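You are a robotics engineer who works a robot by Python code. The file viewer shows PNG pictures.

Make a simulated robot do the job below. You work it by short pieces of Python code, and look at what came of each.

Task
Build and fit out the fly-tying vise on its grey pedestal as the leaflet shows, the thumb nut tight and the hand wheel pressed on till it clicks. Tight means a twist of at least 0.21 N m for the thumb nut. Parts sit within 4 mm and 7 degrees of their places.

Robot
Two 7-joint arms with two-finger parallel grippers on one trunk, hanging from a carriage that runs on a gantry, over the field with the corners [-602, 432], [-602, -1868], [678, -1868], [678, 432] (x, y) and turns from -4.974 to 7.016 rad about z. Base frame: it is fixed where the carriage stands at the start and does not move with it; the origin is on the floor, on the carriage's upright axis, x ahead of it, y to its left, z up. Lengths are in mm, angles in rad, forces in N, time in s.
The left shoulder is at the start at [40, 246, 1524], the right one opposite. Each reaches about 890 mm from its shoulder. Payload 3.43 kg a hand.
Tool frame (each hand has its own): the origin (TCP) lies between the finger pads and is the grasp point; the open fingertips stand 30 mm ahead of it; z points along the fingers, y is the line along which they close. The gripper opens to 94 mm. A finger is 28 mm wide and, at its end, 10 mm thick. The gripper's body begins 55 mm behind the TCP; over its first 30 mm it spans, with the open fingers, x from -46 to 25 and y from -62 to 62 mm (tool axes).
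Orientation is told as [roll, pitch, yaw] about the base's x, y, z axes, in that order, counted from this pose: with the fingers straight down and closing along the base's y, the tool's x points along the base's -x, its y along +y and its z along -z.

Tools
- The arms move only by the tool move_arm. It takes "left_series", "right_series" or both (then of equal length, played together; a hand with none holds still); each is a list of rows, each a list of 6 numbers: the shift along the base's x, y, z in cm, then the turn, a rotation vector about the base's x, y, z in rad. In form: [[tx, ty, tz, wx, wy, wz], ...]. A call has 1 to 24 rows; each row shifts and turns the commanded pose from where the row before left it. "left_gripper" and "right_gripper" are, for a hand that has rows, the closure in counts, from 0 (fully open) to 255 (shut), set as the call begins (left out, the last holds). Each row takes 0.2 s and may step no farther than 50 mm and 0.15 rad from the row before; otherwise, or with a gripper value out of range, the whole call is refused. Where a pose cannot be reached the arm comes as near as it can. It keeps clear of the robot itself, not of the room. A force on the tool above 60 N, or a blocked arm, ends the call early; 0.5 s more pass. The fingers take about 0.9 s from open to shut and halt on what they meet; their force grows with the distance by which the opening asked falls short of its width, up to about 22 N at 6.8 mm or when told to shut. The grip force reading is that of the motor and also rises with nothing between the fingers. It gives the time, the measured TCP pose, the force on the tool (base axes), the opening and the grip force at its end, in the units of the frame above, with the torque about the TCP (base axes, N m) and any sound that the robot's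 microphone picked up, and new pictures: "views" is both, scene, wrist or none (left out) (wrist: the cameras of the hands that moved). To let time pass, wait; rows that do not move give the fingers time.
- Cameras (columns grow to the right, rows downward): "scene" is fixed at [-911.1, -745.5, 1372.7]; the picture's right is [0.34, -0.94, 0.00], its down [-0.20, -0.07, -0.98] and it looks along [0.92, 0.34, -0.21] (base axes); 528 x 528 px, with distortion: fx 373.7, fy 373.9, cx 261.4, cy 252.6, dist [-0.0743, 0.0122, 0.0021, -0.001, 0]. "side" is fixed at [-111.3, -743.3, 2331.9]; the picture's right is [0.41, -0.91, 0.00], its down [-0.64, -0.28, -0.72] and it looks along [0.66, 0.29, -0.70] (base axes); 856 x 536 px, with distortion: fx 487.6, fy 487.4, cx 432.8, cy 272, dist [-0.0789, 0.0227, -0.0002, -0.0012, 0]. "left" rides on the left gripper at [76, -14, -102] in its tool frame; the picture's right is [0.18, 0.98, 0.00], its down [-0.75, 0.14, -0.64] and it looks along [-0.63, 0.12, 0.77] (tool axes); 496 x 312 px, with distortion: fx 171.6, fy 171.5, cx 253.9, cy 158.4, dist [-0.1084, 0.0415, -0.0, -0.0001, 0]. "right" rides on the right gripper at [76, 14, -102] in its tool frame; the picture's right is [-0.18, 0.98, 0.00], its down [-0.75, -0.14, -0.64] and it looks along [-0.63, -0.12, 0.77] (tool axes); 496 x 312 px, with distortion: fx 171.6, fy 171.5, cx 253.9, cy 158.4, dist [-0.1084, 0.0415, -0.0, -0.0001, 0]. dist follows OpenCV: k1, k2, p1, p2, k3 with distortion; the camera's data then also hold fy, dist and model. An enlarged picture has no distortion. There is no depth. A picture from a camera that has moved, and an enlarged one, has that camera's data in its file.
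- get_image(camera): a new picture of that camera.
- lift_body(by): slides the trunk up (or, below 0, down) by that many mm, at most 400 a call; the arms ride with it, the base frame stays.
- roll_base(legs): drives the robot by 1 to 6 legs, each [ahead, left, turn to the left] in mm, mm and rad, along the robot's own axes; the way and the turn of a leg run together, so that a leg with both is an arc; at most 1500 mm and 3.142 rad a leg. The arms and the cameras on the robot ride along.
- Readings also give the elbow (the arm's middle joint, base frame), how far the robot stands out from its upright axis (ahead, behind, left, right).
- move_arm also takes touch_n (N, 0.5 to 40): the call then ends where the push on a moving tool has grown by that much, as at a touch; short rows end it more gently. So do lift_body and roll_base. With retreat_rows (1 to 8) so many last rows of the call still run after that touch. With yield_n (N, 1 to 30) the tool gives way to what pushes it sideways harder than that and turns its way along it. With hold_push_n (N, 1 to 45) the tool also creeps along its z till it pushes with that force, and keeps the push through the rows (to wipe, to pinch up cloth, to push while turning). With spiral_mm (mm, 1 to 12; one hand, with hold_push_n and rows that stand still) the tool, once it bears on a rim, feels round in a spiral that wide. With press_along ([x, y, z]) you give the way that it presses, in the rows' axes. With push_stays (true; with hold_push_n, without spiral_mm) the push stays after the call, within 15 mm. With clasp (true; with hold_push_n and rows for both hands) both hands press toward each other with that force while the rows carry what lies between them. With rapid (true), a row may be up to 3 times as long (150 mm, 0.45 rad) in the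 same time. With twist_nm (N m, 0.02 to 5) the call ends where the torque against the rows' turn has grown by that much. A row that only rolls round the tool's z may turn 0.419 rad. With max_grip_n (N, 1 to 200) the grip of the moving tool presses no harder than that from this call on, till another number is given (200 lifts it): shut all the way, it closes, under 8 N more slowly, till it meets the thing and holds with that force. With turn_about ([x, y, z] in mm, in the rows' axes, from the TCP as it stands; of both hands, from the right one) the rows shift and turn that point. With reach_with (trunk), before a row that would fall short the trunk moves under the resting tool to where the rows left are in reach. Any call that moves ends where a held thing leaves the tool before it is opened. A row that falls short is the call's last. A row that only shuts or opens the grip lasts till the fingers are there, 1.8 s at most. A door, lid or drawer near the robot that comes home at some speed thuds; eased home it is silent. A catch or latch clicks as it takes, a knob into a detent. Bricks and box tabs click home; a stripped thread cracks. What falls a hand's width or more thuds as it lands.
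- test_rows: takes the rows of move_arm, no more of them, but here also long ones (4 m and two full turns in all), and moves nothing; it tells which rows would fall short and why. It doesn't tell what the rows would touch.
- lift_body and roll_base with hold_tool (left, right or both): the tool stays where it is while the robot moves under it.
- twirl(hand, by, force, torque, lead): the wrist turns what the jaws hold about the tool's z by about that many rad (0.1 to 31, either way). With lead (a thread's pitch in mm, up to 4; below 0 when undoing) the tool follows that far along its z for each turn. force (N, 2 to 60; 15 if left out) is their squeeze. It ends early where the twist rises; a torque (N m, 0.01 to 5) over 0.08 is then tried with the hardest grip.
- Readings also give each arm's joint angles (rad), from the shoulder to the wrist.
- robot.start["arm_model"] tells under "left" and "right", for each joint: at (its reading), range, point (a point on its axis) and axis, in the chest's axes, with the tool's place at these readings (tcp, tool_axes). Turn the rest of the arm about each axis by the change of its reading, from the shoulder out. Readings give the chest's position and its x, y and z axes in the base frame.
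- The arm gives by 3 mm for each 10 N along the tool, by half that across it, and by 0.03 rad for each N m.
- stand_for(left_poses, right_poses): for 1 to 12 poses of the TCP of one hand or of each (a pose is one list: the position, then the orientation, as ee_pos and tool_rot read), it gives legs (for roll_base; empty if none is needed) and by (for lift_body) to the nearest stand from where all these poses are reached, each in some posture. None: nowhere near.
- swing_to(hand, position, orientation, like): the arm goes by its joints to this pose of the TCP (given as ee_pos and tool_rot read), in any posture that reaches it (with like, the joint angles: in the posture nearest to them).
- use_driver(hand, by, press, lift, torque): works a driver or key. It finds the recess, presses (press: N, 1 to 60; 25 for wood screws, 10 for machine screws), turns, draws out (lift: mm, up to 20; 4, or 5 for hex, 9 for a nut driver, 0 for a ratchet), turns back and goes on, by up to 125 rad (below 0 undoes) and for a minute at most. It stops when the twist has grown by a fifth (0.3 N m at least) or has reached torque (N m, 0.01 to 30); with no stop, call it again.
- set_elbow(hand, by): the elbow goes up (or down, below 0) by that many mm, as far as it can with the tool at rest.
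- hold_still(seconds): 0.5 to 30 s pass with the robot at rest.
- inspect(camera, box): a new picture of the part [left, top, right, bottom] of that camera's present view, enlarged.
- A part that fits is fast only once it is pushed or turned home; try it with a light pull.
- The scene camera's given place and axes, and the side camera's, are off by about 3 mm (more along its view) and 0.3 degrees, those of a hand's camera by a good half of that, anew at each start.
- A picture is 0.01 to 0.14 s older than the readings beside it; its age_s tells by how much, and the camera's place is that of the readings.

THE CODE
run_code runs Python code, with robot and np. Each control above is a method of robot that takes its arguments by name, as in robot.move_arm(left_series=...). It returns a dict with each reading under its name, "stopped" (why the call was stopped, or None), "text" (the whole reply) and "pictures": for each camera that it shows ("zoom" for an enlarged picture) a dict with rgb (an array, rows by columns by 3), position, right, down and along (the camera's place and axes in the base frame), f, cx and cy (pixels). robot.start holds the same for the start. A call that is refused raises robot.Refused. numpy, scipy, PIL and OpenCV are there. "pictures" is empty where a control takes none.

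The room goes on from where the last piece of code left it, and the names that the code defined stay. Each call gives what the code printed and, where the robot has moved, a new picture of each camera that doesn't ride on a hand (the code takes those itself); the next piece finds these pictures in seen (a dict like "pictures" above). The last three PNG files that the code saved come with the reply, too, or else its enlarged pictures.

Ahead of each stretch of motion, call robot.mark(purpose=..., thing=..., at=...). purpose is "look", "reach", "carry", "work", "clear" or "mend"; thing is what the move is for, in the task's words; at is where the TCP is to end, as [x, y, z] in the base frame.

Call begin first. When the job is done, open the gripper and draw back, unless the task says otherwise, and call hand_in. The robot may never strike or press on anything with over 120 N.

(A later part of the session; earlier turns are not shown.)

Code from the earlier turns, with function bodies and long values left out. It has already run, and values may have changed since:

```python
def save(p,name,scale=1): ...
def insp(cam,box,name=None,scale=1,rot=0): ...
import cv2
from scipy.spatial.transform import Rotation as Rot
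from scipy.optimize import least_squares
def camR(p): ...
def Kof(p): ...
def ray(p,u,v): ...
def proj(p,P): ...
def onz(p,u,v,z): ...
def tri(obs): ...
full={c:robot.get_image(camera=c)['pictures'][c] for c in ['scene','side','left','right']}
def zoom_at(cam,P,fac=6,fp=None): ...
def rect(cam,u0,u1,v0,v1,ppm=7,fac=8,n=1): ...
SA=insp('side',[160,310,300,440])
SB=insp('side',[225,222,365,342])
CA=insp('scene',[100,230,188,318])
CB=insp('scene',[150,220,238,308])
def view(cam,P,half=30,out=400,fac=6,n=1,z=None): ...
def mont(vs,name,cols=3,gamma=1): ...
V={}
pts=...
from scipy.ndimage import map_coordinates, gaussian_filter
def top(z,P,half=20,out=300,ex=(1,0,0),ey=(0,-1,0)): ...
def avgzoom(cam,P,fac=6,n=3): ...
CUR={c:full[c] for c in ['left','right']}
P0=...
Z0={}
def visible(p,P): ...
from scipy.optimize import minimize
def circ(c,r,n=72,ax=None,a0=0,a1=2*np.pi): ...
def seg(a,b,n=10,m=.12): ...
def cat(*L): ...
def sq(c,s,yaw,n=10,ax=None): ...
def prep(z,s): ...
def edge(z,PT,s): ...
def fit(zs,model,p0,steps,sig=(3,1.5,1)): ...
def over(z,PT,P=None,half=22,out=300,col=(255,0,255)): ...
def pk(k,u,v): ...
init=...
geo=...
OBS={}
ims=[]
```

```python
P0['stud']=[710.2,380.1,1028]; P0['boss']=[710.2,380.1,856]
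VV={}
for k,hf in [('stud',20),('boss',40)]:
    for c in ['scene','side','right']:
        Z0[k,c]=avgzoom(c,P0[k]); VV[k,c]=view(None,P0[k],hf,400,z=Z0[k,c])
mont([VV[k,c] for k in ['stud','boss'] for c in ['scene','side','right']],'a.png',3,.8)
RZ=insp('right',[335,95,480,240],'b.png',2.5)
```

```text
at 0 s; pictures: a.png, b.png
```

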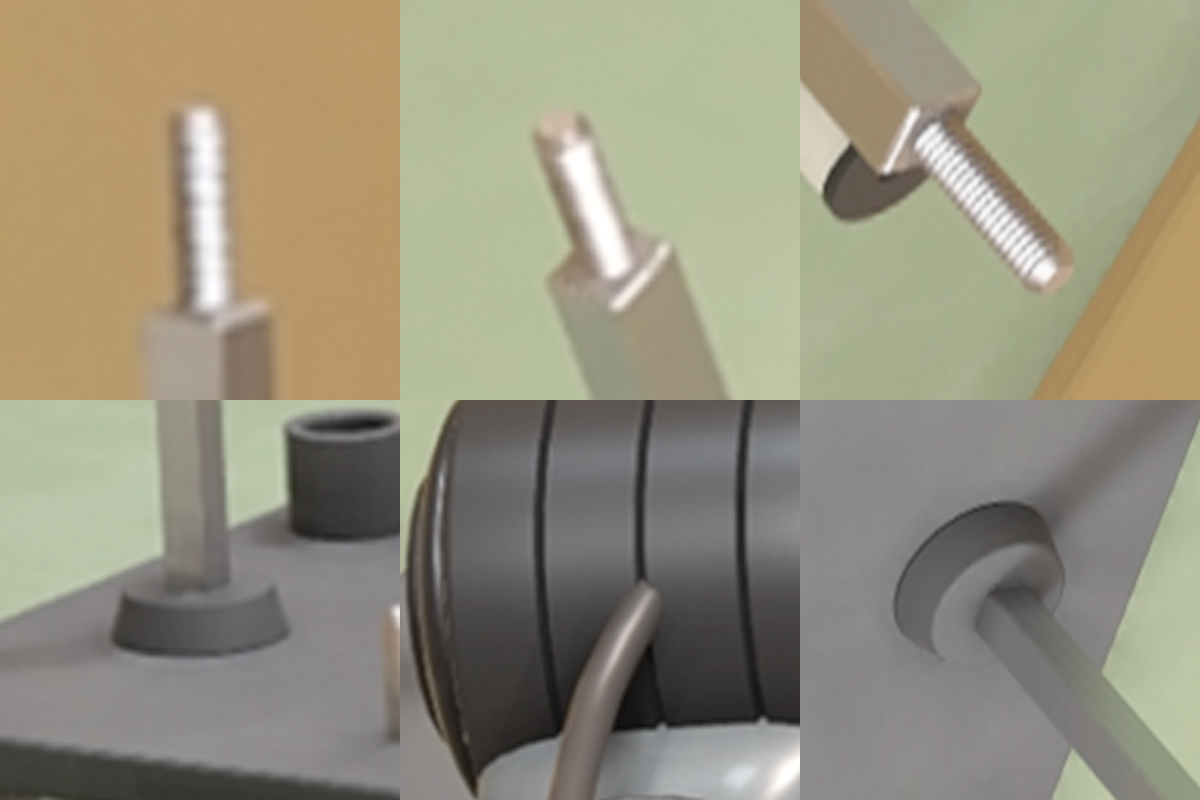

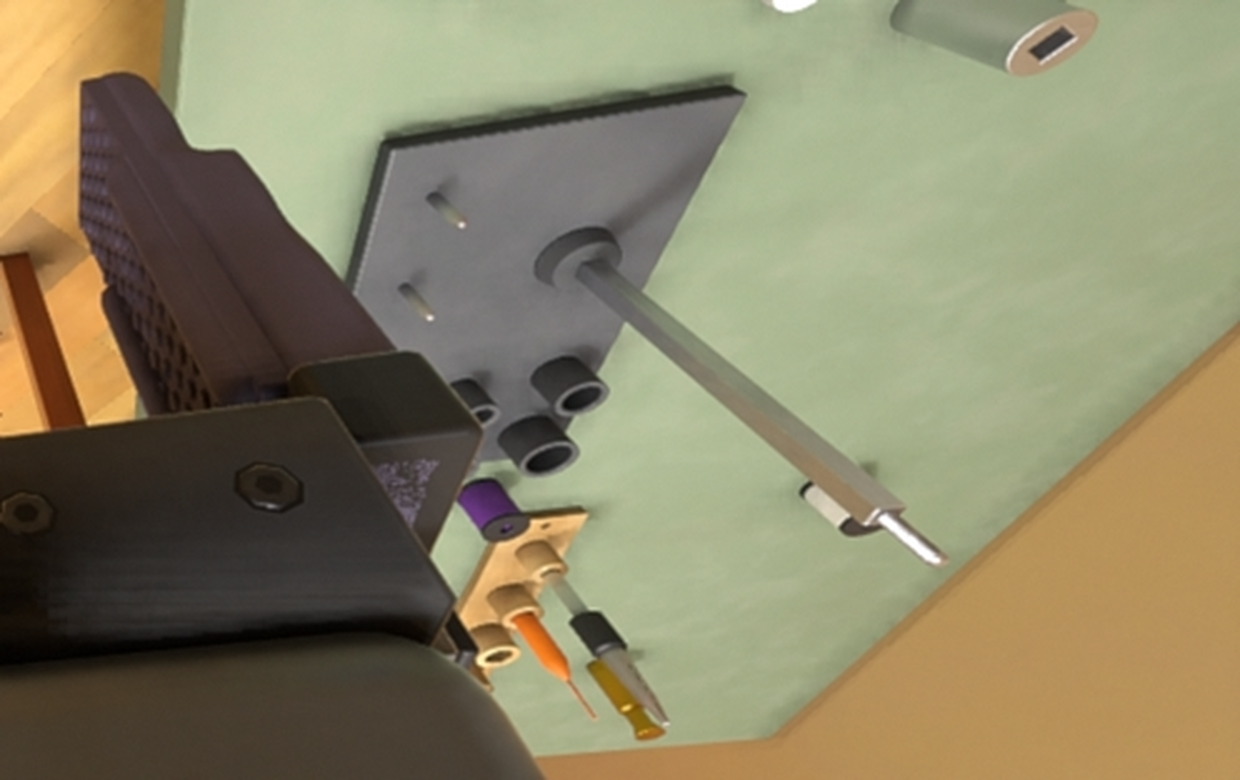

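```python
BO=[]  # (pt, cam, shot, pos_nom, R_nom, dir_cam, sigma_mm)
def addobs(pt,cam,shot,z,u=None,v=None,P=None,sig=.25):
    # z: picture (raw or corrected); stored in camera frame so that it is independent of corrections
    if P is not None: d=np.array(P,float)-z['position']; d/=np.linalg.norm(d)
    else: d=ray(z,u,v)[1]
    src=z.get('src',z)
    dc=camR(src)@d
    nom=src.get('nom',(np.array(src['position'],float),camR(src)))
    BO[:]=[b for b in BO if not(b[0]==pt and b[1]==cam and b[2]==shot)]
    BO.append((pt,cam,shot,nom[0],nom[1],dc,sig))
for (k,c),d in OBS.items():
    if k=='tray': continue
    addobs(k,c,0,full[c],P=full[c]['position']+d*100,sig=.5 if c=='scene' else .25)
def vobs(pt,c,v,u,w,sig=.4): addobs(pt,c,0,full[c],P=v['position']+ray(v,u,w)[1]*100,sig=sig)
vobs('shoulder','scene',VV['stud','scene'],208,313); vobs('shoulder','side',VV['stud','side'],211,270); vobs('shoulder','right',VV['stud','right'],133,128)
vobs('studtop','scene',VV['stud','scene'],199,107); vobs('studtop','side',VV['stud','side'],160,128); vobs('studtop','right',VV['stud','right'],253,273)
vobs('boss','scene',VV['boss','scene'],198,185); vobs('boss','right',VV['boss','right'],198,203)
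vobs('jawtip','scene',CB,391/2,257/2,.6); vobs('jawtip','side',SB,527/1.5,245/1.5,.6); vobs('jawtip','right',RZ,666/2.5,724/2.5,.8)
vobs('purple','scene',CB,418/2,492/2,.6); vobs('purple','side',SB,565/1.5,449/1.5,.6); vobs('purple','right',RZ,506/2.5,527/2.5,.8)
vobs('pedNW','scene',CB,14/2,676/2,.8); vobs('pedNW','side',SB,235/1.5,791/1.5,.8); vobs('pedNW','right',RZ,746/2.5,95/2.5,.8)
CAMS=['scene','side','left','right']; CORR={c:np.zeros(6) for c in CAMS}; PTS={}
def apply_corr(pos,R,x): return pos+R.T@x[:3], Rot.from_rotvec(x[3:]).as_matrix()@R
def bundle(verbose=True,extra=None,shot_sig=(.25,.0006)):
    names=sorted({b[0] for b in BO if sum(1 for a in BO if a[0]==b[0])>1 or (extra and b[0] in getattr(extra,'pts',[]))}); obs=[b for b in BO if b[0] in names]
    shots=sorted({(b[1],b[2]) for b in obs if b[1] in('left','right')},key=str)
    for n in names:
        if n not in PTS:
            A=np.zeros((3,3));bb=np.zeros(3)
            for b in obs:
                if b[0]==n:
                    o,R=apply_corr(b[3],b[4],CORR[b[1]]); d=R.T@b[5]; M=np.eye(3)-np.outer(d,d); A+=M; bb+=M@o
            PTS[n]=np.linalg.solve(A+1e-9*np.eye(3),bb)
    x0=np.concatenate([CORR[c] for c in CAMS]+[np.zeros(6*len(shots))]+[PTS[n] for n in names]); ns=24+6*len(shots)
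    pri=np.concatenate([[2,2,4,.004,.004,.004]]*2+[[1.2,1.2,2,.0022,.0022,.0022]]*2+[[shot_sig[0]]*3+[shot_sig[1]]*3]*len(shots))
    idx={n:i for i,n in enumerate(names)}; si={s:i for i,s in enumerate(shots)}
    ci=np.array([CAMS.index(b[1]) for b in obs]); sj=np.array([si.get((b[1],b[2]),-1) for b in obs]); pi=np.array([idx[b[0]] for b in obs])
    pos=np.array([b[3] for b in obs]); RR=np.array([b[4] for b in obs]); dc=np.array([b[5] for b in obs]); sg=np.array([b[6] for b in obs])
    def raw(x):
        C=x[:24].reshape(4,6)[ci]+np.vstack([x[24:ns].reshape(-1,6),np.zeros((1,6))])[sj]; X=x[ns:].reshape(-1,3)[pi]
        Q=np.einsum('nij,nj->ni',RR,X-pos)-C[:,:3]; Q=Rot.from_rotvec(C[:,3:]).apply(Q)
        return Q-dc*np.sum(Q*dc,1)[:,None]
    def res(x):
        r=[(raw(x)/sg[:,None]).ravel(),x[:ns]/pri]
        if extra: r.append(np.array(extra({n:x[ns+3*i:ns+3*i+3] for n,i in idx.items()})))
        return np.concatenate(r)
    s=least_squares(res,x0,x_scale=np.concatenate([pri,np.ones(3*len(names))]),loss='soft_l1',f_scale=2)
    cov=np.linalg.pinv(s.jac.T@s.jac); sd=np.sqrt(np.diag(cov))
    for i,c in enumerate(CAMS):
        CORR[c]=s.x[6*i:6*i+6].copy()
        if verbose: print(c,CORR[c][:3],CORR[c][3:]*1000,'sd',sd[6*i:6*i+3],sd[6*i+3:6*i+6]*1000)
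    e=np.linalg.norm(raw(s.x),axis=1)
    for n,i in idx.items():
        PTS[n]=s.x[ns+3*i:ns+3*i+3].copy()
        if verbose and (verbose is True or n in verbose): print(n,PTS[n],'sd',sd[ns+3*i:ns+3*i+3],' '.join('%s%s:%.1f'%(b[1][:2],b[2],ee) for b,ee in zip(obs,e) if b[0]==n))
    return {s_:s.x[24+6*i:30+6*i] for s_,i in si.items()}
def extra(P):
    r=[(P['sp1'][2]-P['sp2'][2])/.3]
    for a in('shoulder','studtop'): r+=list((P[a][:2]-P['boss'][:2])/.3)
    return r
_=bundle(extra=extra)
```

```text
scene [0.06 0.66 0.57] [-2.66 -0.34  0.61] sd [1.74 1.83 3.15] [1.22 1.11 1.81]
side [ 0.28  0.42 -2.9 ] [ 3.82 -0.63 -1.79] sd [1.78 1.85 3.19] [1.2  1.25 1.39]
left [-0.88  0.57  0.97] [0.83 0.61 1.76] sd [1.11 1.05 1.5 ] [1.87 1.88 1.58]
right [ 0.85 -0.52 -1.6 ] [-1.18  0.25  0.85] sd [1.02 1.02 1.59] [1.57 1.63 1.58]
boss [699.61 371.17 866.95] sd [1.78 1.42 1.98] sc0:0.2 ri0:0.1
cradle [358.63 431.41 859.65] sd [1.37 1.28 1.82] sc0:0.3 si0:0.1 le0:0.0
head [474.83 385.88 871.44] sd [1.44 1.26 1.79] sc0:0.2 si0:0.0 le0:0.0 ri0:0.1
jawtip [972.   441.37 975.41] sd [2.68 1.94 2.16] sc0:0.2 si0:0.2 ri0:0.5
nut [376.95 211.11 859.46] sd [1.32 1.16 1.67] sc0:0.0 si0:0.0 le0:0.0
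pedNW [621.72 416.67 854.47] sd [1.96 1.8  2.17] sc0:0.2 si0:0.7 ri0:0.9
purple [908.33 392.47 873.36] sd [2.51 1.82 2.25] sc0:0.2 si0:0.1 ri0:0.5
ring [575.34 421.86 851.03] sd [1.61 1.36 1.9 ] sc0:0.1 si0:0.2 le0:0.1 ri0:0.1
shoulder [ 699.57  371.2  1023.23] sd [1.78 1.43 1.75] sc0:0.1 si0:0.1 ri0:0.2
sleeve [597.37 486.   890.98] sd [1.68 1.44 1.9 ] sc0:0.5 si0:0.1 le0:0.1 ri0:0.1
sp1 [457.02 299.14 868.71] sd [1.39 1.19 1.74] sc0:0.2 si0:0.1 le0:0.1 ri0:0.0
sp2 [538.45 304.87 868.53] sd [1.48 1.22 1.75] sc0:0.5 le0:0.1 ri0:0.0
studtop [ 699.67  371.09 1043.61] sd [1.78 1.43 1.72] sc0:0.3 si0:0.1 ri0:0.4
washer [321.53 268.92 846.45] sd [1.31 1.17 1.7 ] sc0:0.1 si0:0.1 le0:0.1
at 0 s; pictures: none, as the robot has not moved
```

```python
def corr(z,cam=None):
    cam=cam or z['cam']; nom=z.get('nom',(np.array(z['position'],float),camR(z)))
    o,R=apply_corr(nom[0],nom[1],CORR[cam]); w=dict(z); w.update(position=o,right=R[0],down=R[1],along=R[2],nom=nom,cam=cam); return w
R_HOME=np.array([[-1.,0,0],[0,1,0],[0,0,-1]]).T
def rpy2R(rpy): return Rot.from_euler('xyz',rpy).as_matrix()@R_HOME
def R2rpy(R): return Rot.from_matrix(R@R_HOME.T).as_euler('xyz')
ST=robot.start
def pose(h,st=None):
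    st=st or ST; return np.array(st[h+'_ee_pos'],float),rpy2R(st[h+'_tool_rot'])
def cz(cam,P,fac=6,n=2):
    if cam in('left','right'): CUR[cam]=robot.get_image(camera=cam)['pictures'][cam]
    fp=corr(CUR[cam] if cam in('left','right') else full[cam],cam)
    zs=[zoom_at(cam,P,fac,fp=fp) for i in range(n)]
    z=dict(zs[0]); z['rgb']=np.mean([a['rgb'] for a in zs],0).round().astype(np.uint8); return corr(z,cam)
def box(lo,hi,p=np.zeros(3),R=np.eye(3),n=8):
    L=[]
    for i in range(3):
        j,k=[a for a in range(3) if a!=i]
        for a in(lo[j],hi[j]):
            for b in(lo[k],hi[k]):
                A=np.zeros(3);B=np.zeros(3);A[i]=lo[i];B[i]=hi[i];A[j]=B[j]=a;A[k]=B[k]=b
                L.append(seg(p+R@A,p+R@B,n,0))
    return cat(*L)
ims=[]
for h in['left','right']:
    p,R=pose(h); w=ST[h+'_opening']/2
    m=cat(box([-14,w,0],[14,w+10,30],p,R),box([-14,-w-10,0],[14,-w,30],p,R),box([-46,-62,-85],[25,62,-55],p,R,16),(np.array([full[h]['position']]),np.ones((1,3))))
    for c in['scene','side']:
        z=cz(c,p+[0,0,50],5); ims.append(over(z,m,P=p+[0,0,70],half=130,out=600))
mont(ims,'a.png',2,.6)
ims=[]
for h in['left','right']:
    p,R=pose(h); w=ST[h+'_opening']/2
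    m=cat(box([-14,w,0],[14,w+10,30],p,R),box([-14,-w-10,0],[14,-w,30],p,R))
    for s in(-1,1):
        P=p+R@[0,s*(w+5),15]; z=cz(h,P,3.5); ims.append(over(z,m,P=P,half=30,out=500))
mont(ims,'b.png',2,.6)
```

```text
at 0 s; pictures: a.png, b.png
```

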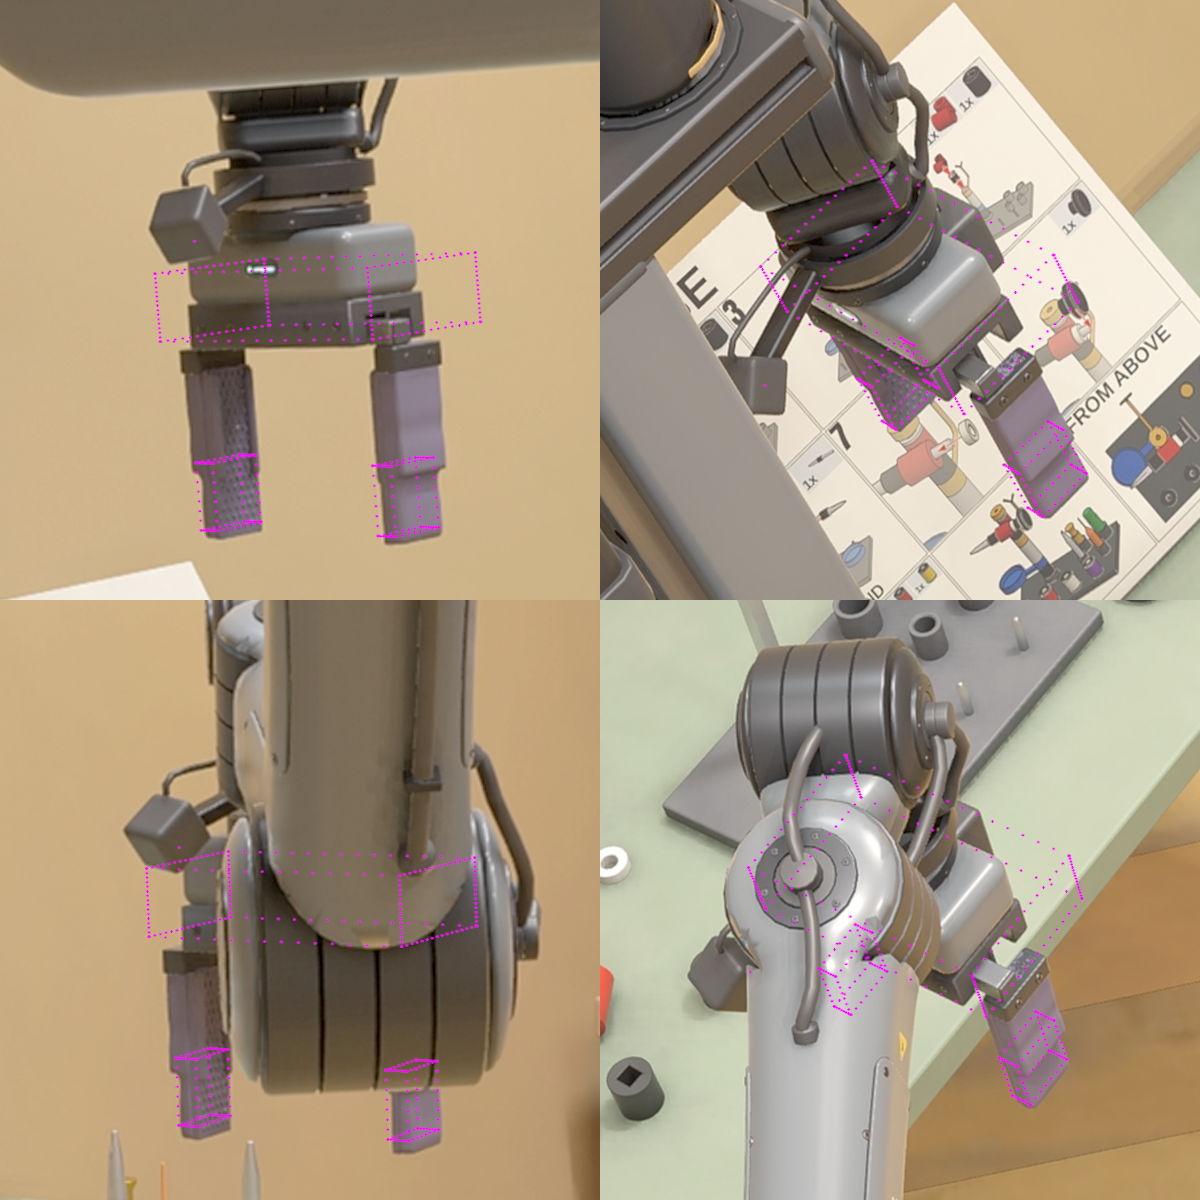

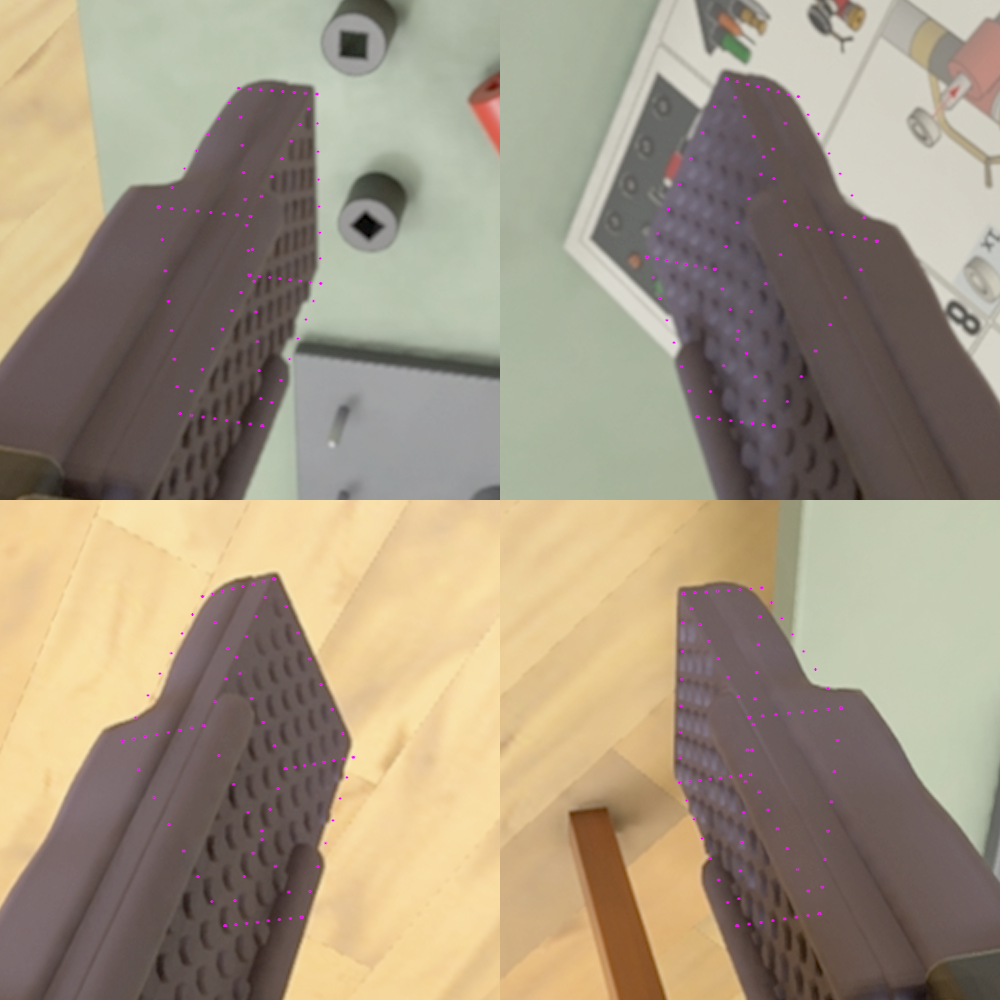

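```python
sb=corr(SB,'side'); cb=corr(CB,'scene'); ca=corr(CA,'scene'); sa=corr(SA,'side')
lst={'white':((313,312),(69,440)),'purple':((565,449),(418,492)),'red':((763,321),(652,438)),'yellow':((949,213),(870,393)),'green':((842,289),(765,372)),
'brass':((584,102),(408,317)),'jawtip':((527,245),(391,257)),'orange':((591,226),(452,297)),'silver':((693,128),(562,271)),'wheel':((730,520),(642,528)),
'sBrass':((441,578),(277,541)),'sGreen':((493,520),(337,517)),'sSilver':((515,599),(378,547)),'sOrange':((561,547),(430,526)),'pin4':((609,591),(502,536)),'pin3':((552,656),(437,563)),
'pedSE':((695,585),(600,576)),'h1':((564,366),(400,466)),'h2':((616,314),(458,444)),'h3':((665,260),(514,423)),'h4':((712,210),(566,403)),'h5':((759,158),(617,382))}
A0={}
for k,(a,b) in lst.items():
    X,e=tri([(sb,a[0]/1.5,a[1]/1.5),(cb,b[0]/2,b[1]/2)]); A0[k]=X; print(k,X,round(e[0],1))
    for c in['scene','side']: Z0[k,c]=cz(c,X-[0,0,25],n=3)
for k,uv in {'pin1':(301,622),'pin2':(371,591)}.items(): A0[k]=onz(cb,uv[0]/2,uv[1]/2,A0['pin3'][2]); print(k,A0[k])
A0['pedSW']=onz(cb,315/2,710/2,855); print(A0['pedSW'])
for k in['jawtip','orange','silver','green','brass','red']:
    for c in['scene','side']: VV[k,c]=view(None,A0[k]-[0,0,{'jawtip':65,'orange':50,'silver':48,'green':36,'brass':33,'red':14}[k]],75 if k=='jawtip' else 55,400,z=Z0[k,c])
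mont([VV[k,c] for c in['scene','side'] for k in['jawtip','orange','silver']],'a.png',3,.8)
mont([VV[k,c] for c in['scene','side'] for k in['green','brass','red']],'b.png',3,.8)
```

```text
white [943.13 617.6  874.39] 0.1
purple [908.37 392.34 873.48] 0.1
red [1056.1   344.94  872.83] 0.0
yellow [1195.47  289.45  872.6 ] 0.2
green [1073.31  288.56  908.16] 0.3
brass [1165.52  556.44  902.04] 1.7
jawtip [972.07 441.49 975.2 ] 0.2
orange [1027.44  441.46  945.01] 0.2
silver [1139.47  442.33  939.05] 0.1
wheel [904.11 267.74 867.08] 0.1
sBrass [787.28 392.53 877.26] 0.1
sGreen [838.78 393.48 876.82] 0.2
sSilver [791.16 341.21 877.91] 0.0
sOrange [837.08 341.95 877.16] 0.0
pin4 [816.87 291.39 881.33] 0.2
pin3 [761.31 291.65 881.75] 0.4
pedSE [859.23 265.42 854.53] 0.1
h1 [972.57 442.02 868.44] 0.1
h2 [1026.17  440.53  868.43] 0.4
h3 [1083.07  441.61  867.76] 0.1
h4 [1137.74  441.86  867.41] 0.2
h5 [1195.79  443.18  867.32] 0.2
pin1 [653.2  292.7  881.75]
pin2 [708.54 293.05 881.75]
[619.01 265.33 855.  ]
at 0 s; pictures: a.png, b.png
```

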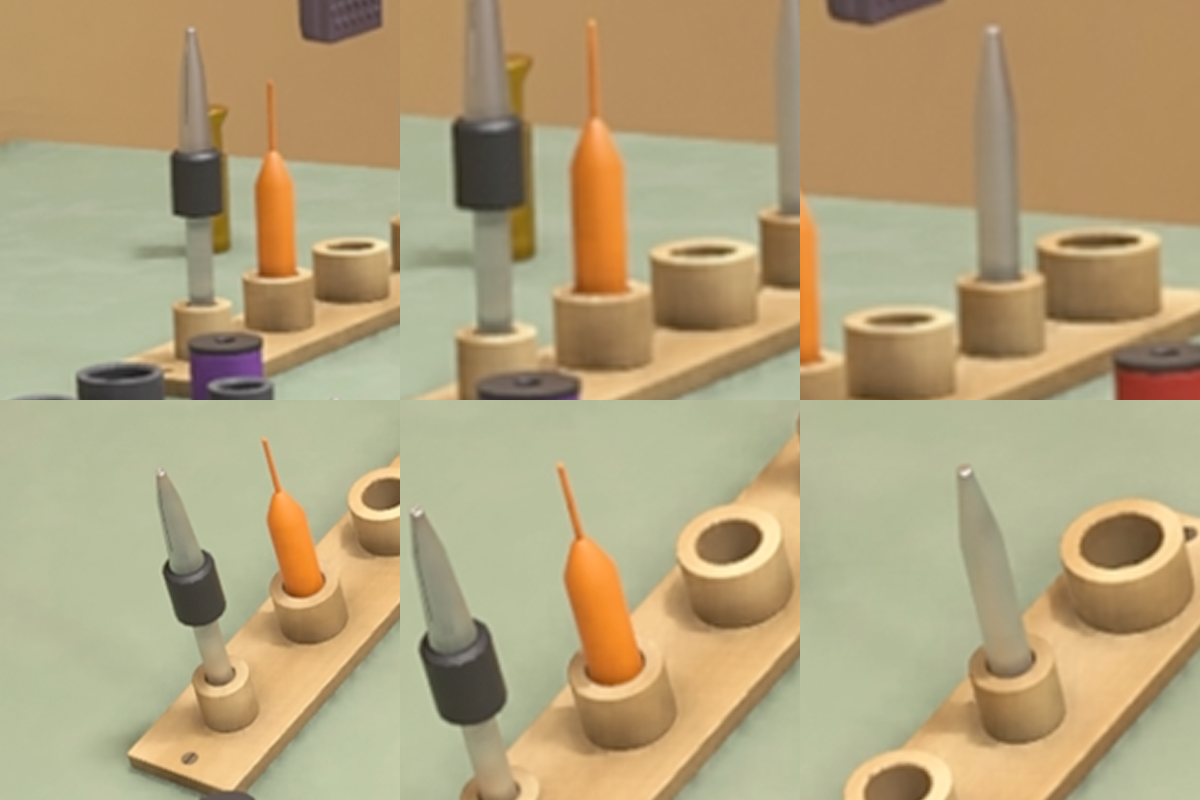

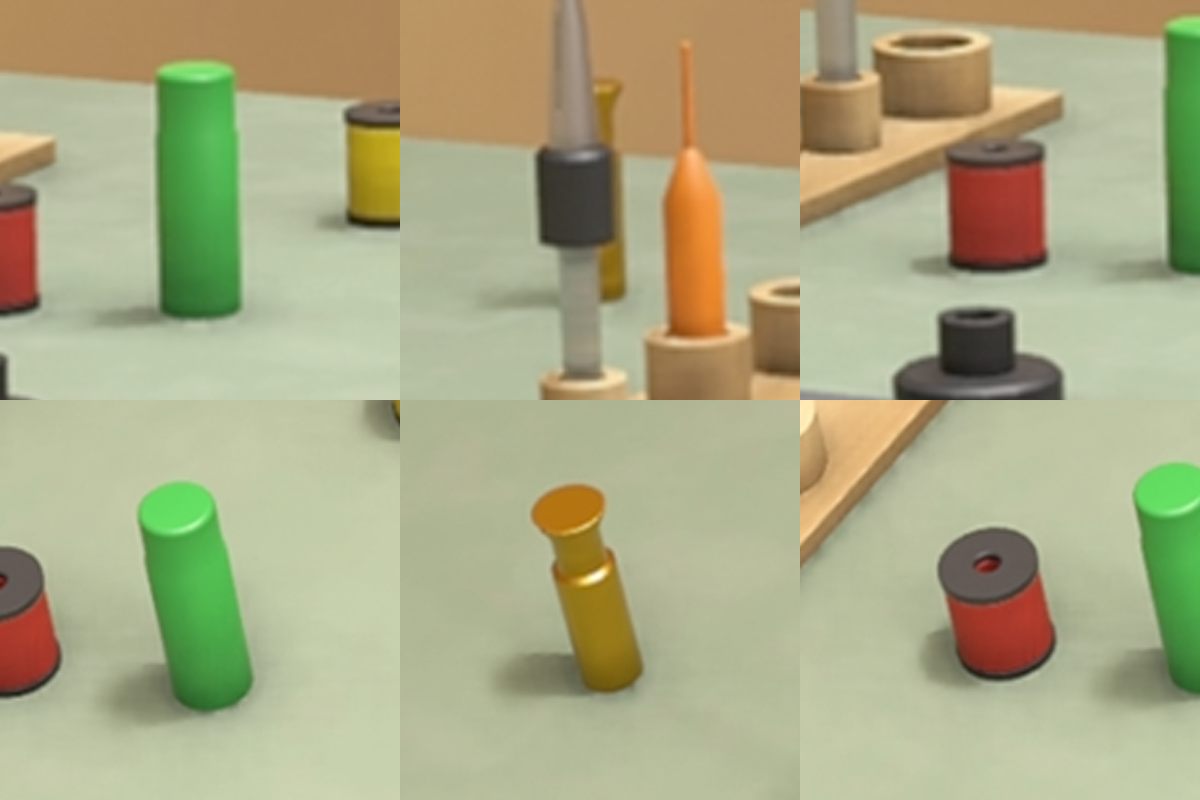

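```python
def elev(z,xy,z0,z1,half=25,ppm=6,ex=None):
    o=z['position']; a=np.array([xy[0]-o[0],xy[1]-o[1],0]); a/=np.linalg.norm(a); r=np.array([a[1],-a[0],0]) if ex is None else np.array(ex,float)
    w=int(2*half*ppm); h=int((z1-z0)*ppm)
    uu,vv=np.meshgrid((np.arange(w)-w/2)/ppm,z1-np.arange(h)/ppm)
    Q=np.array([xy[0],xy[1],0])+uu[...,None]*r+vv[...,None]*np.array([0,0,1.])
    q=proj(z,Q.reshape(-1,3)).reshape(h,w,2).astype(np.float32)
    im=cv2.remap(z['rgb'],q[...,0],q[...,1],cv2.INTER_CUBIC); im=(255*(im/255.)**.7).astype(np.uint8)
    for zz in range(int(np.ceil(z0/5)*5),int(z1),5):
        y=int((z1-zz)*ppm); cv2.line(im,(0,y),(14 if zz%10==0 else 7,y),(0,0,255),1)
        if zz%10==0:
            cv2.putText(im,str(zz),(16,y+4),cv2.FONT_HERSHEY_SIMPLEX,.4,(0,0,255),1,cv2.LINE_AA)
            im[y,50::6]=(0,0,255)
    for xx in range(-int(half//5)*5,int(half),5): im[::8,min(int(w/2+xx*ppm),w-1)]=(255,0,0) if xx else (255,255,0)
    return im
for k in list(Z0): 
    Z0[k]['cam']=k[1]; Z0[k]=corr(Z0[k])
mont([elev(Z0[k,'scene'],A0[k],835,985,22,7) for k in['jawtip','orange','silver','green']],'a.png',4)
mont([elev(Z0[k,'scene'],PTS[k] if k in PTS else A0[k],835,895,25,6) for k in['sp1','sleeve','head','cradle','nut','washer','ring','wheel','red','pin3','sOrange','boss']],'b.png',4)
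```

```text
at 0 s; pictures: a.png, b.png
```

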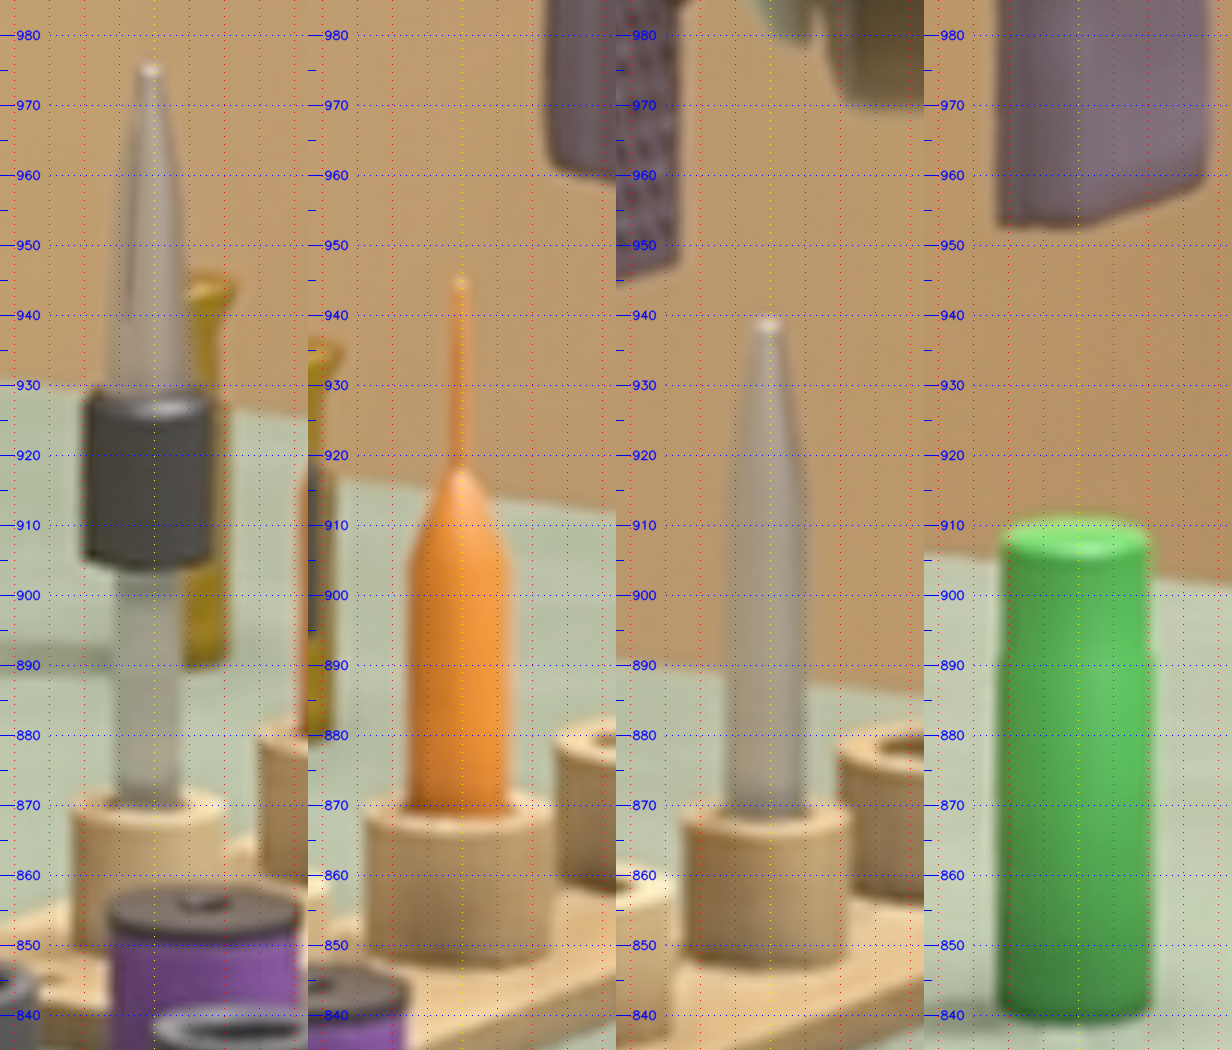

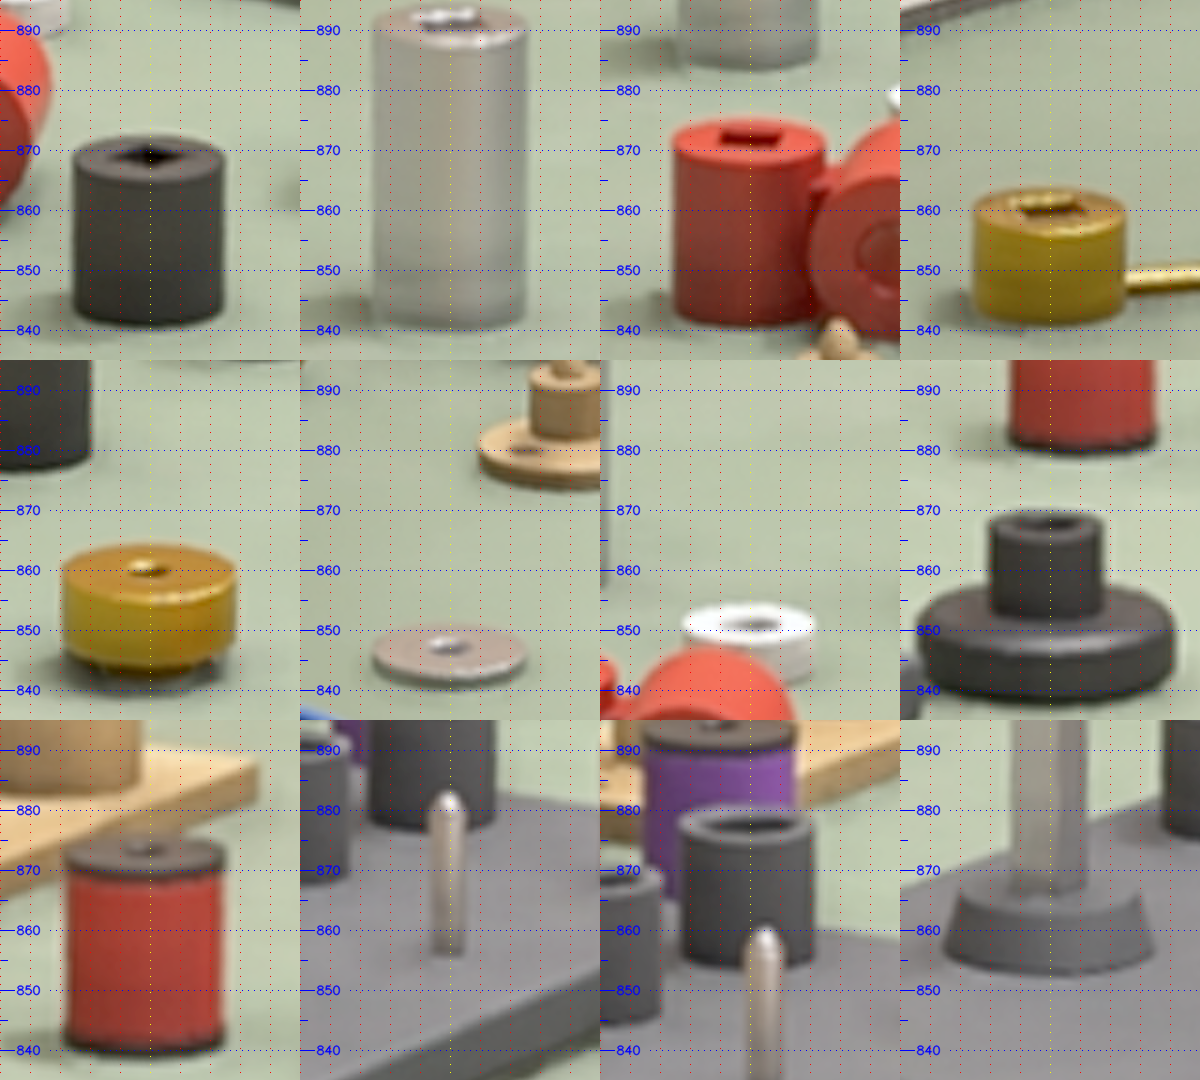

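```python
AM=robot.start['arm_model']
def rodr(a,t):
    K=np.array([[0,-a[2],a[1]],[a[2],0,-a[0]],[-a[1],a[0],0]]); return np.eye(3)+np.sin(t)*K+(1-np.cos(t))*K@K
MD={}
for h in AM:
    m=AM[h]; ax=np.array(m['axis'],float); ax/=np.linalg.norm(ax,axis=1)[:,None]
    U,S,Vt=np.linalg.svd(np.array(m['tool_axes'],float).T)
    MD[h]=dict(at=np.array(m['at']),lo=np.array(m['range'])[:,0],hi=np.array(m['range'])[:,1],pt=np.array(m['point'],float),ax=ax,tcp=np.array(m['tcp'],float),R=U@Vt)
def fk(h,q):
    m=MD[h]; R=np.eye(3); t=np.zeros(3); P=[];A=[]
    for i in range(7):
        P.append(R@m['pt'][i]+t); A.append(R@m['ax'][i])
        Ri=rodr(m['ax'][i],q[i]-m['at'][i]); t=t+R@(m['pt'][i]-Ri@m['pt'][i]); R=R@Ri
    return R@m['tcp']+t,R@m['R'],np.array(P),np.array(A)
def Rz(a): return rodr(np.array([0,0,1.]),a)
def tilt(psi,th):
    psi=np.radians(psi); th=np.radians(th); hh=np.array([np.cos(psi),np.sin(psi),0]); up=np.array([0,0,1.])
    z=np.sin(th)*hh-np.cos(th)*up; x=np.cos(th)*hh+np.sin(th)*up; return np.stack([x,np.cross(z,x),z],1)
def ik(h,p,R,q0,stand,it=60,null=.15):
    m=MD[h]; C=Rz(stand[3]); p=C.T@(np.array(p)-stand[:3]); R=C.T@R; q=np.array(q0,float); mid=(m['lo']+m['hi'])/2; hr=(m['hi']-m['lo'])/2
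    for k in range(it):
        tp,tR,P,A=fk(h,q); e=np.concatenate([(p-tp)/300,Rot.from_matrix(R@tR.T).as_rotvec()])
        J=np.vstack([np.cross(A,tp-P).T/300,A.T]); Ji=J.T@np.linalg.inv(J@J.T+1e-3*np.eye(6))
        s=(q-mid)/hr; g=-s**5/hr*(null if k<it-10 else 0)*4
        dq=Ji@e+(np.eye(7)-np.linalg.pinv(J)@J)@g; dq*=min(1,.4/(np.abs(dq).max()+1e-9)); q=np.clip(q+dq,m['lo'],m['hi'])
    tp,tR,P,A=fk(h,q); err=np.linalg.norm(p-tp)+300*np.linalg.norm(Rot.from_matrix(R@tR.T).as_rotvec())
    return q,err,np.minimum(q-m['lo'],m['hi']-q).min(),P@C.T+stand[:3]
print(fk('left',MD['left']['at'])[0])
for h in MD: print(h,np.linalg.norm(np.diff(np.vstack([MD[h]['pt'],MD[h]['tcp']]),axis=0),axis=1))
def gp(G,psi,th,zt=25,xt=0):
    R=tilt(psi,th); return np.array(G,float)-R@[xt,0,zt],R
S=[699.6,371.2]
Lp={'sp1':gp([457,299,858],89,48),'sp1top':gp([*S,1075],90,48),'sp1seat':gp([*S,880],90,48),
'tray':gp([166,275,855],147,48),'traytop':gp([*S,1070],0,48),'trayseat':gp([*S,900],0,48),
'sleeve':gp([597,486,878],54,32),'sleevetop':gp([*S,1095],90,32),'sleeveseat':gp([*S,940],90,32),
'cradle':gp([359,431,853],-30,32),'cradletop':gp([*S,1070],90,32),'cradleseat':gp([*S,963],90,32),
'sp2':gp([538,305,855],51,30),'head':gp([475,386,858],32,30),'headtop':gp([*S,1075],0,30),'washer':gp([321,269,845],60,0,30),'nut':gp([377,211,852],60,0),'nuttop':gp([*S,1060],60,0),
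'jaw':gp([972,441,917],0,45),'jawin':gp([668,345,1009],0,45)}
qL=np.array([.6,.9,-1.,1.6,-.6,-.3,-1.5]); qR=np.array([.6,.9,1.,1.6,.6,-.3,1.5])
for stand in[[678,-50,1400,np.pi/2],[600,-50,1400,np.pi/2],[600,0,1450,np.radians(80)],[550,-50,1350,np.radians(80)]]:
    print(stand)
    for k,(p,R) in Lp.items():
        q,e,mg,P=ik('left',p,R,qL,np.array(stand,float)); print('  %-10s'%k,q,'e%.0f m%.2f'%(e,mg),P[3].round())
```

```text
[ 349.8  401.4 -326.2]
left [ 73.   101.58 239.22 284.75  78.18  55.   135.  ]
right [ 73.   101.65 239.24 284.77  78.17  55.   135.  ]
[678, -50, 1400, 1.5707963267948966]
  sp1        [ 0.09  0.9  -1.42  1.97  0.92 -0.74 -2.43] e0 m0.54 [ 186.   16. 1166.]
  sp1top     [ 0.65  0.33 -1.29  2.13 -0.43 -1.78 -1.42] e0 m0.22 [ 351.  198. 1143.]
  sp1seat    [ 0.87  0.23 -2.06  1.66  0.56 -1.42 -1.65] e0 m0.50 [ 380.  237. 1172.]
  tray       [ 0.06  1.19 -1.22  1.84  0.64 -1.23 -1.39] e0 m0.67 [ 128.   10. 1247.]
  traytop    [ 1.16  0.73 -1.47  1.94 -0.75  0.03 -2.08] e0 m0.57 [ 229.  242. 1293.]
  trayseat   [ 0.97  0.59 -1.69  1.58 -0.47  0.1  -2.38] e0 m0.63 [ 269.  235. 1229.]
  sleeve     [ 0.79  0.6  -1.35  1.55 -0.59 -0.58 -1.81] e0 m0.87 [ 265.  206. 1197.]
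  sleevetop  [ 2.   -0.11 -2.09  2.05 -1.18 -0.34  0.56] e0 m0.29 [ 496.  300. 1524.]
  sleeveseat [ 0.46  0.28 -1.13  1.83 -0.62 -1.53 -1.38] e0 m0.48 [ 366.  149. 1107.]
  cradle     [ 1.38  0.58 -2.47  0.98 -0.48  0.89 -2.93] e0 m0.07 [ 263.  274. 1319.]
  cradletop  [ 0.35  0.14 -0.92  2.09 -0.28 -1.86 -1.95] e0 m0.15 [ 408.  124. 1088.]
  cradleseat [ 0.4   0.26 -1.06  1.89 -0.58 -1.59 -1.49] e0 m0.42 [ 372.  135. 1098.]
  sp2        [ 0.44  0.94 -1.36  2.   -0.3  -0.72 -2.04] e0 m0.51 [ 175.   92. 1201.]
  head       [ 0.72  0.98 -1.41  1.74 -0.56 -0.25 -2.2 ] e0 m0.78 [ 167.  134. 1243.]
  headtop    [ 1.5   0.55 -1.71  1.93 -0.91 -0.01 -1.79] e0 m0.56 [ 283.  295. 1374.]
  washer     [ 0.77  1.17 -1.48  1.87 -1.   -0.46 -1.54] e0 m0.46 [ 133.  105. 1285.]
  nut        [ 0.69  1.14 -1.49  2.05 -1.02 -0.63 -1.38] e0 m0.45 [ 138.  100. 1269.]
  nuttop     [ 1.84  0.04 -2.04  1.72 -1.08  0.2  -0.43] e0 m0.39 [ 445.  321. 1476.]
  jaw        [ 1.11 -0.34 -1.89  0.59 -0.46  0.32 -2.09] e0 m0.06 [ 574.  263. 1254.]
  jawin      [ 1.03  0.79 -1.49  1.95 -0.73 -0.03 -2.21] e0 m0.56 [ 213.  215. 1268.]
[600, -50, 1400, 1.5707963267948966]
  sp1        [ 0.08  0.66 -1.43  1.91  1.08 -0.8  -2.67] e0 m0.33 [ 171.   17. 1115.]
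  sp1top     [ 0.75  0.11 -1.4   1.93 -0.3  -1.81 -1.44] e0 m0.19 [ 346.  224. 1154.]
  sp1seat    [ 0.8   0.05 -1.95  1.48  0.37 -1.44 -1.55] e0 m0.45 [ 367.  227. 1156.]
  tray       [ 0.66  1.08 -1.94  1.9   0.63 -1.48 -1.13] e0 m0.53 [  69.   96. 1246.]
  traytop    [ 1.18  0.52 -1.51  1.85 -0.73 -0.06 -2.  ] e0 m0.67 [ 214.  278. 1285.]
  trayseat   [ 0.98  0.4  -1.71  1.48 -0.46  0.03 -2.31] e0 m0.70 [ 250.  257. 1217.]
  sleeve     [ 0.82  0.42 -1.38  1.45 -0.6  -0.67 -1.76] e0 m0.82 [ 245.  230. 1185.]
  sleevetop  [ 0.53 -0.02 -1.09  1.92 -0.1  -1.92 -1.96] e0 m0.09 [ 387.  173. 1115.]
  sleeveseat [ 0.54  0.08 -1.24  1.64 -0.55 -1.55 -1.35] e0 m0.45 [ 356.  174. 1114.]
  cradle     [ 1.37  0.53 -2.35  1.08 -0.56  0.75 -2.88] e0 m0.12 [ 202.  283. 1317.]
  cradletop  [ 0.5   0.   -1.1   1.89 -0.17 -1.86 -1.88] e0 m0.15 [ 380.  165. 1110.]
  cradleseat [ 0.51  0.07 -1.18  1.69 -0.51 -1.61 -1.45] e0 m0.39 [ 359.  166. 1109.]
  sp2        [ 0.53  0.74 -1.46  1.95 -0.32 -0.87 -1.96] e0 m0.56 [ 147.  130. 1169.]
  head       [ 0.74  0.83 -1.44  1.74 -0.58 -0.39 -2.11] e0 m0.77 [ 125.  164. 1217.]
  headtop    [ 1.51  0.32 -1.72  1.8  -0.89 -0.03 -1.7 ] e0 m0.57 [ 277.  320. 1375.]
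  washer     [ 0.92  0.99 -1.66  1.91 -1.05 -0.53 -1.3 ] e0 m0.42 [  87.  157. 1270.]
  nut        [ 0.91  0.9  -1.76  2.05 -1.08 -0.67 -1.07] e0 m0.38 [ 108.  173. 1252.]
  nuttop     [ 1.8  -0.17 -2.01  1.49 -1.11  0.27 -0.42] e0 m0.23 [ 439.  313. 1463.]
  jaw        [ 1.02 -0.4  -1.81  0.12 -0.57  0.39 -2.26] e293 m0.00 [ 514.  242. 1238.]
  jawin      [ 1.06  0.58 -1.53  1.87 -0.72 -0.13 -2.12] e0 m0.64 [ 194.  253. 1254.]
[600, 0, 1450, np.float64(1.3962634015954636)]
  sp1        [-0.32  0.58 -1.13  1.81  1.11 -0.53 -2.69] e0 m0.31 [ 191.   29. 1162.]
  sp1top     [ 0.74  0.24 -1.56  2.01 -0.27 -1.91 -1.19] e0 m0.09 [ 355.  314. 1201.]
  sp1seat    [ 0.78  0.08 -2.11  1.47  0.45 -1.53 -1.35] e0 m0.45 [ 403.  306. 1197.]
  tray       [-0.63  0.52 -0.44  1.77  1.19 -0.81 -2.3 ] e0 m0.28 [ 184.  -43. 1190.]
  traytop    [ 0.87  0.74 -1.37  2.05 -0.67 -0.28 -2.1 ] e0 m0.47 [ 200.  327. 1280.]
  trayseat   [ 0.8   0.59 -1.7   1.61 -0.27 -0.1  -2.38] e0 m0.63 [ 241.  319. 1239.]
  sleeve     [ 0.63  0.62 -1.39  1.62 -0.34 -0.75 -1.82] e0 m0.89 [ 225.  286. 1216.]
  sleevetop  [ 0.44  0.17 -1.15  2.05 -0.19 -1.94 -1.66] e0 m0.07 [ 362.  241. 1149.]
  sleeveseat [ 0.53  0.24 -1.4   1.72 -0.39 -1.57 -1.19] e0 m0.44 [ 344.  262. 1162.]
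  cradle     [ 1.19  0.85 -2.19  1.29 -0.53  0.53 -2.95] e0 m0.05 [ 168.  338. 1342.]
  cradletop  [ 0.43  0.19 -1.16  2.01 -0.25 -1.88 -1.58] e0 m0.12 [ 355.  237. 1147.]
  cradleseat [ 0.49  0.24 -1.33  1.78 -0.44 -1.63 -1.22] e0 m0.38 [ 343.  253. 1157.]
  sp2        [ 0.36  0.83 -1.61  1.95  0.21 -0.86 -2.19] e0 m0.56 [ 154.  208. 1214.]
  head       [ 0.47  1.   -1.43  1.83 -0.26 -0.44 -2.21] e0 m0.68 [ 118.  227. 1265.]
  headtop    [ 1.29  0.54 -1.66  2.02 -0.91 -0.31 -1.66] e0 m0.49 [ 271.  398. 1364.]
  washer     [ 0.28  1.16 -1.24  1.97 -0.8  -0.7  -1.49] e0 m0.54 [  80.  189. 1296.]
  nut        [ 0.21  1.06 -1.27  2.07 -0.8  -0.9  -1.4 ] e0 m0.45 [  97.  179. 1263.]
  nuttop     [ 1.71  0.01 -2.04  1.75 -1.09  0.06 -0.2 ] e0 m0.37 [ 448.  410. 1482.]
  jaw        [ 0.99 -0.4  -1.97  0.43 -0.32  0.26 -1.98] e6 m0.00 [ 563.  296. 1275.]
  jawin      [ 0.76  0.79 -1.43  2.03 -0.58 -0.32 -2.25] e0 m0.49 [ 182.  300. 1263.]
[550, -50, 1350, np.float64(1.3962634015954636)]
  sp1        [-0.19  0.49 -1.16  2.07  1.34 -0.74 -3.  ] e29 m0.00 [ 173.    9. 1041.]
  sp1top     [ 0.78  0.08 -1.33  1.95 -0.14 -1.99 -1.56] e0 m0.02 [ 359.  274. 1114.]
  sp1seat    [ 0.82  0.1  -1.74  1.59 -0.07 -1.62 -1.21] e0 m0.39 [ 354.  274. 1114.]
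  tray       [ 0.34  1.24 -1.48  2.16 -0.08 -1.68 -0.52] e0 m0.33 [  17.  134. 1219.]
  traytop    [ 1.23  0.6  -1.43  1.97 -0.78 -0.16 -1.8 ] e0 m0.54 [ 200.  338. 1256.]
  trayseat   [ 0.95  0.53 -1.55  1.68 -0.51 -0.15 -2.2 ] e0 m0.81 [ 216.  304. 1171.]
  sleeve     [ 0.81  0.52 -1.26  1.64 -0.76 -0.81 -1.54] e0 m0.70 [ 214.  284. 1144.]
  sleevetop  [ 0.64 -0.04 -1.06  1.92  0.02 -2.01 -1.96] e37 m0.00 [ 391.  235. 1088.]
  sleeveseat [ 0.5   0.07 -1.12  1.72 -0.36 -1.74 -1.52] e0 m0.27 [ 351.  203. 1058.]
  cradle     [ 1.38  0.87 -2.09  1.43 -0.76  0.51 -2.87] e0 m0.13 [ 118.  303. 1290.]
  cradletop  [ 0.61 -0.01 -1.08  1.91 -0.   -2.01 -1.92] e9 m0.00 [ 382.  229. 1081.]
  cradleseat [ 0.5   0.06 -1.11  1.77 -0.27 -1.79 -1.61] e0 m0.22 [ 354.  204. 1059.]
  sp2        [ 0.5   0.78 -1.36  2.12 -0.45 -1.07 -1.72] e0 m0.39 [ 124.  200. 1123.]
  head       [ 0.64  0.96 -1.27  1.97 -0.65 -0.55 -1.93] e0 m0.54 [  83.  214. 1180.]
  headtop    [ 1.64  0.39 -1.72  1.89 -0.91 -0.03 -1.48] e0 m0.55 [ 271.  369. 1367.]
  washer     [ 1.03  1.1  -1.75  2.16 -1.12 -0.56 -0.97] e0 m0.35 [  57.  232. 1253.]
  nut        [ 1.13  0.89 -1.95  2.27 -1.15 -0.67 -0.63] e0 m0.24 [ 110.  280. 1238.]
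  nuttop     [ 1.94 -0.1  -2.02  1.55 -1.09  0.38 -0.26] e0 m0.30 [ 430.  333. 1458.]
  jaw        [ 1.11 -0.4  -1.81  0.03 -0.61  0.49 -2.17] e250 m0.00 [ 519.  266. 1211.]
  jawin      [ 1.08  0.66 -1.43  2.02 -0.77 -0.25 -1.92] e0 m0.49 [ 177.  314. 1218.]
at 0 s; pictures: none, as the robot has not moved
```

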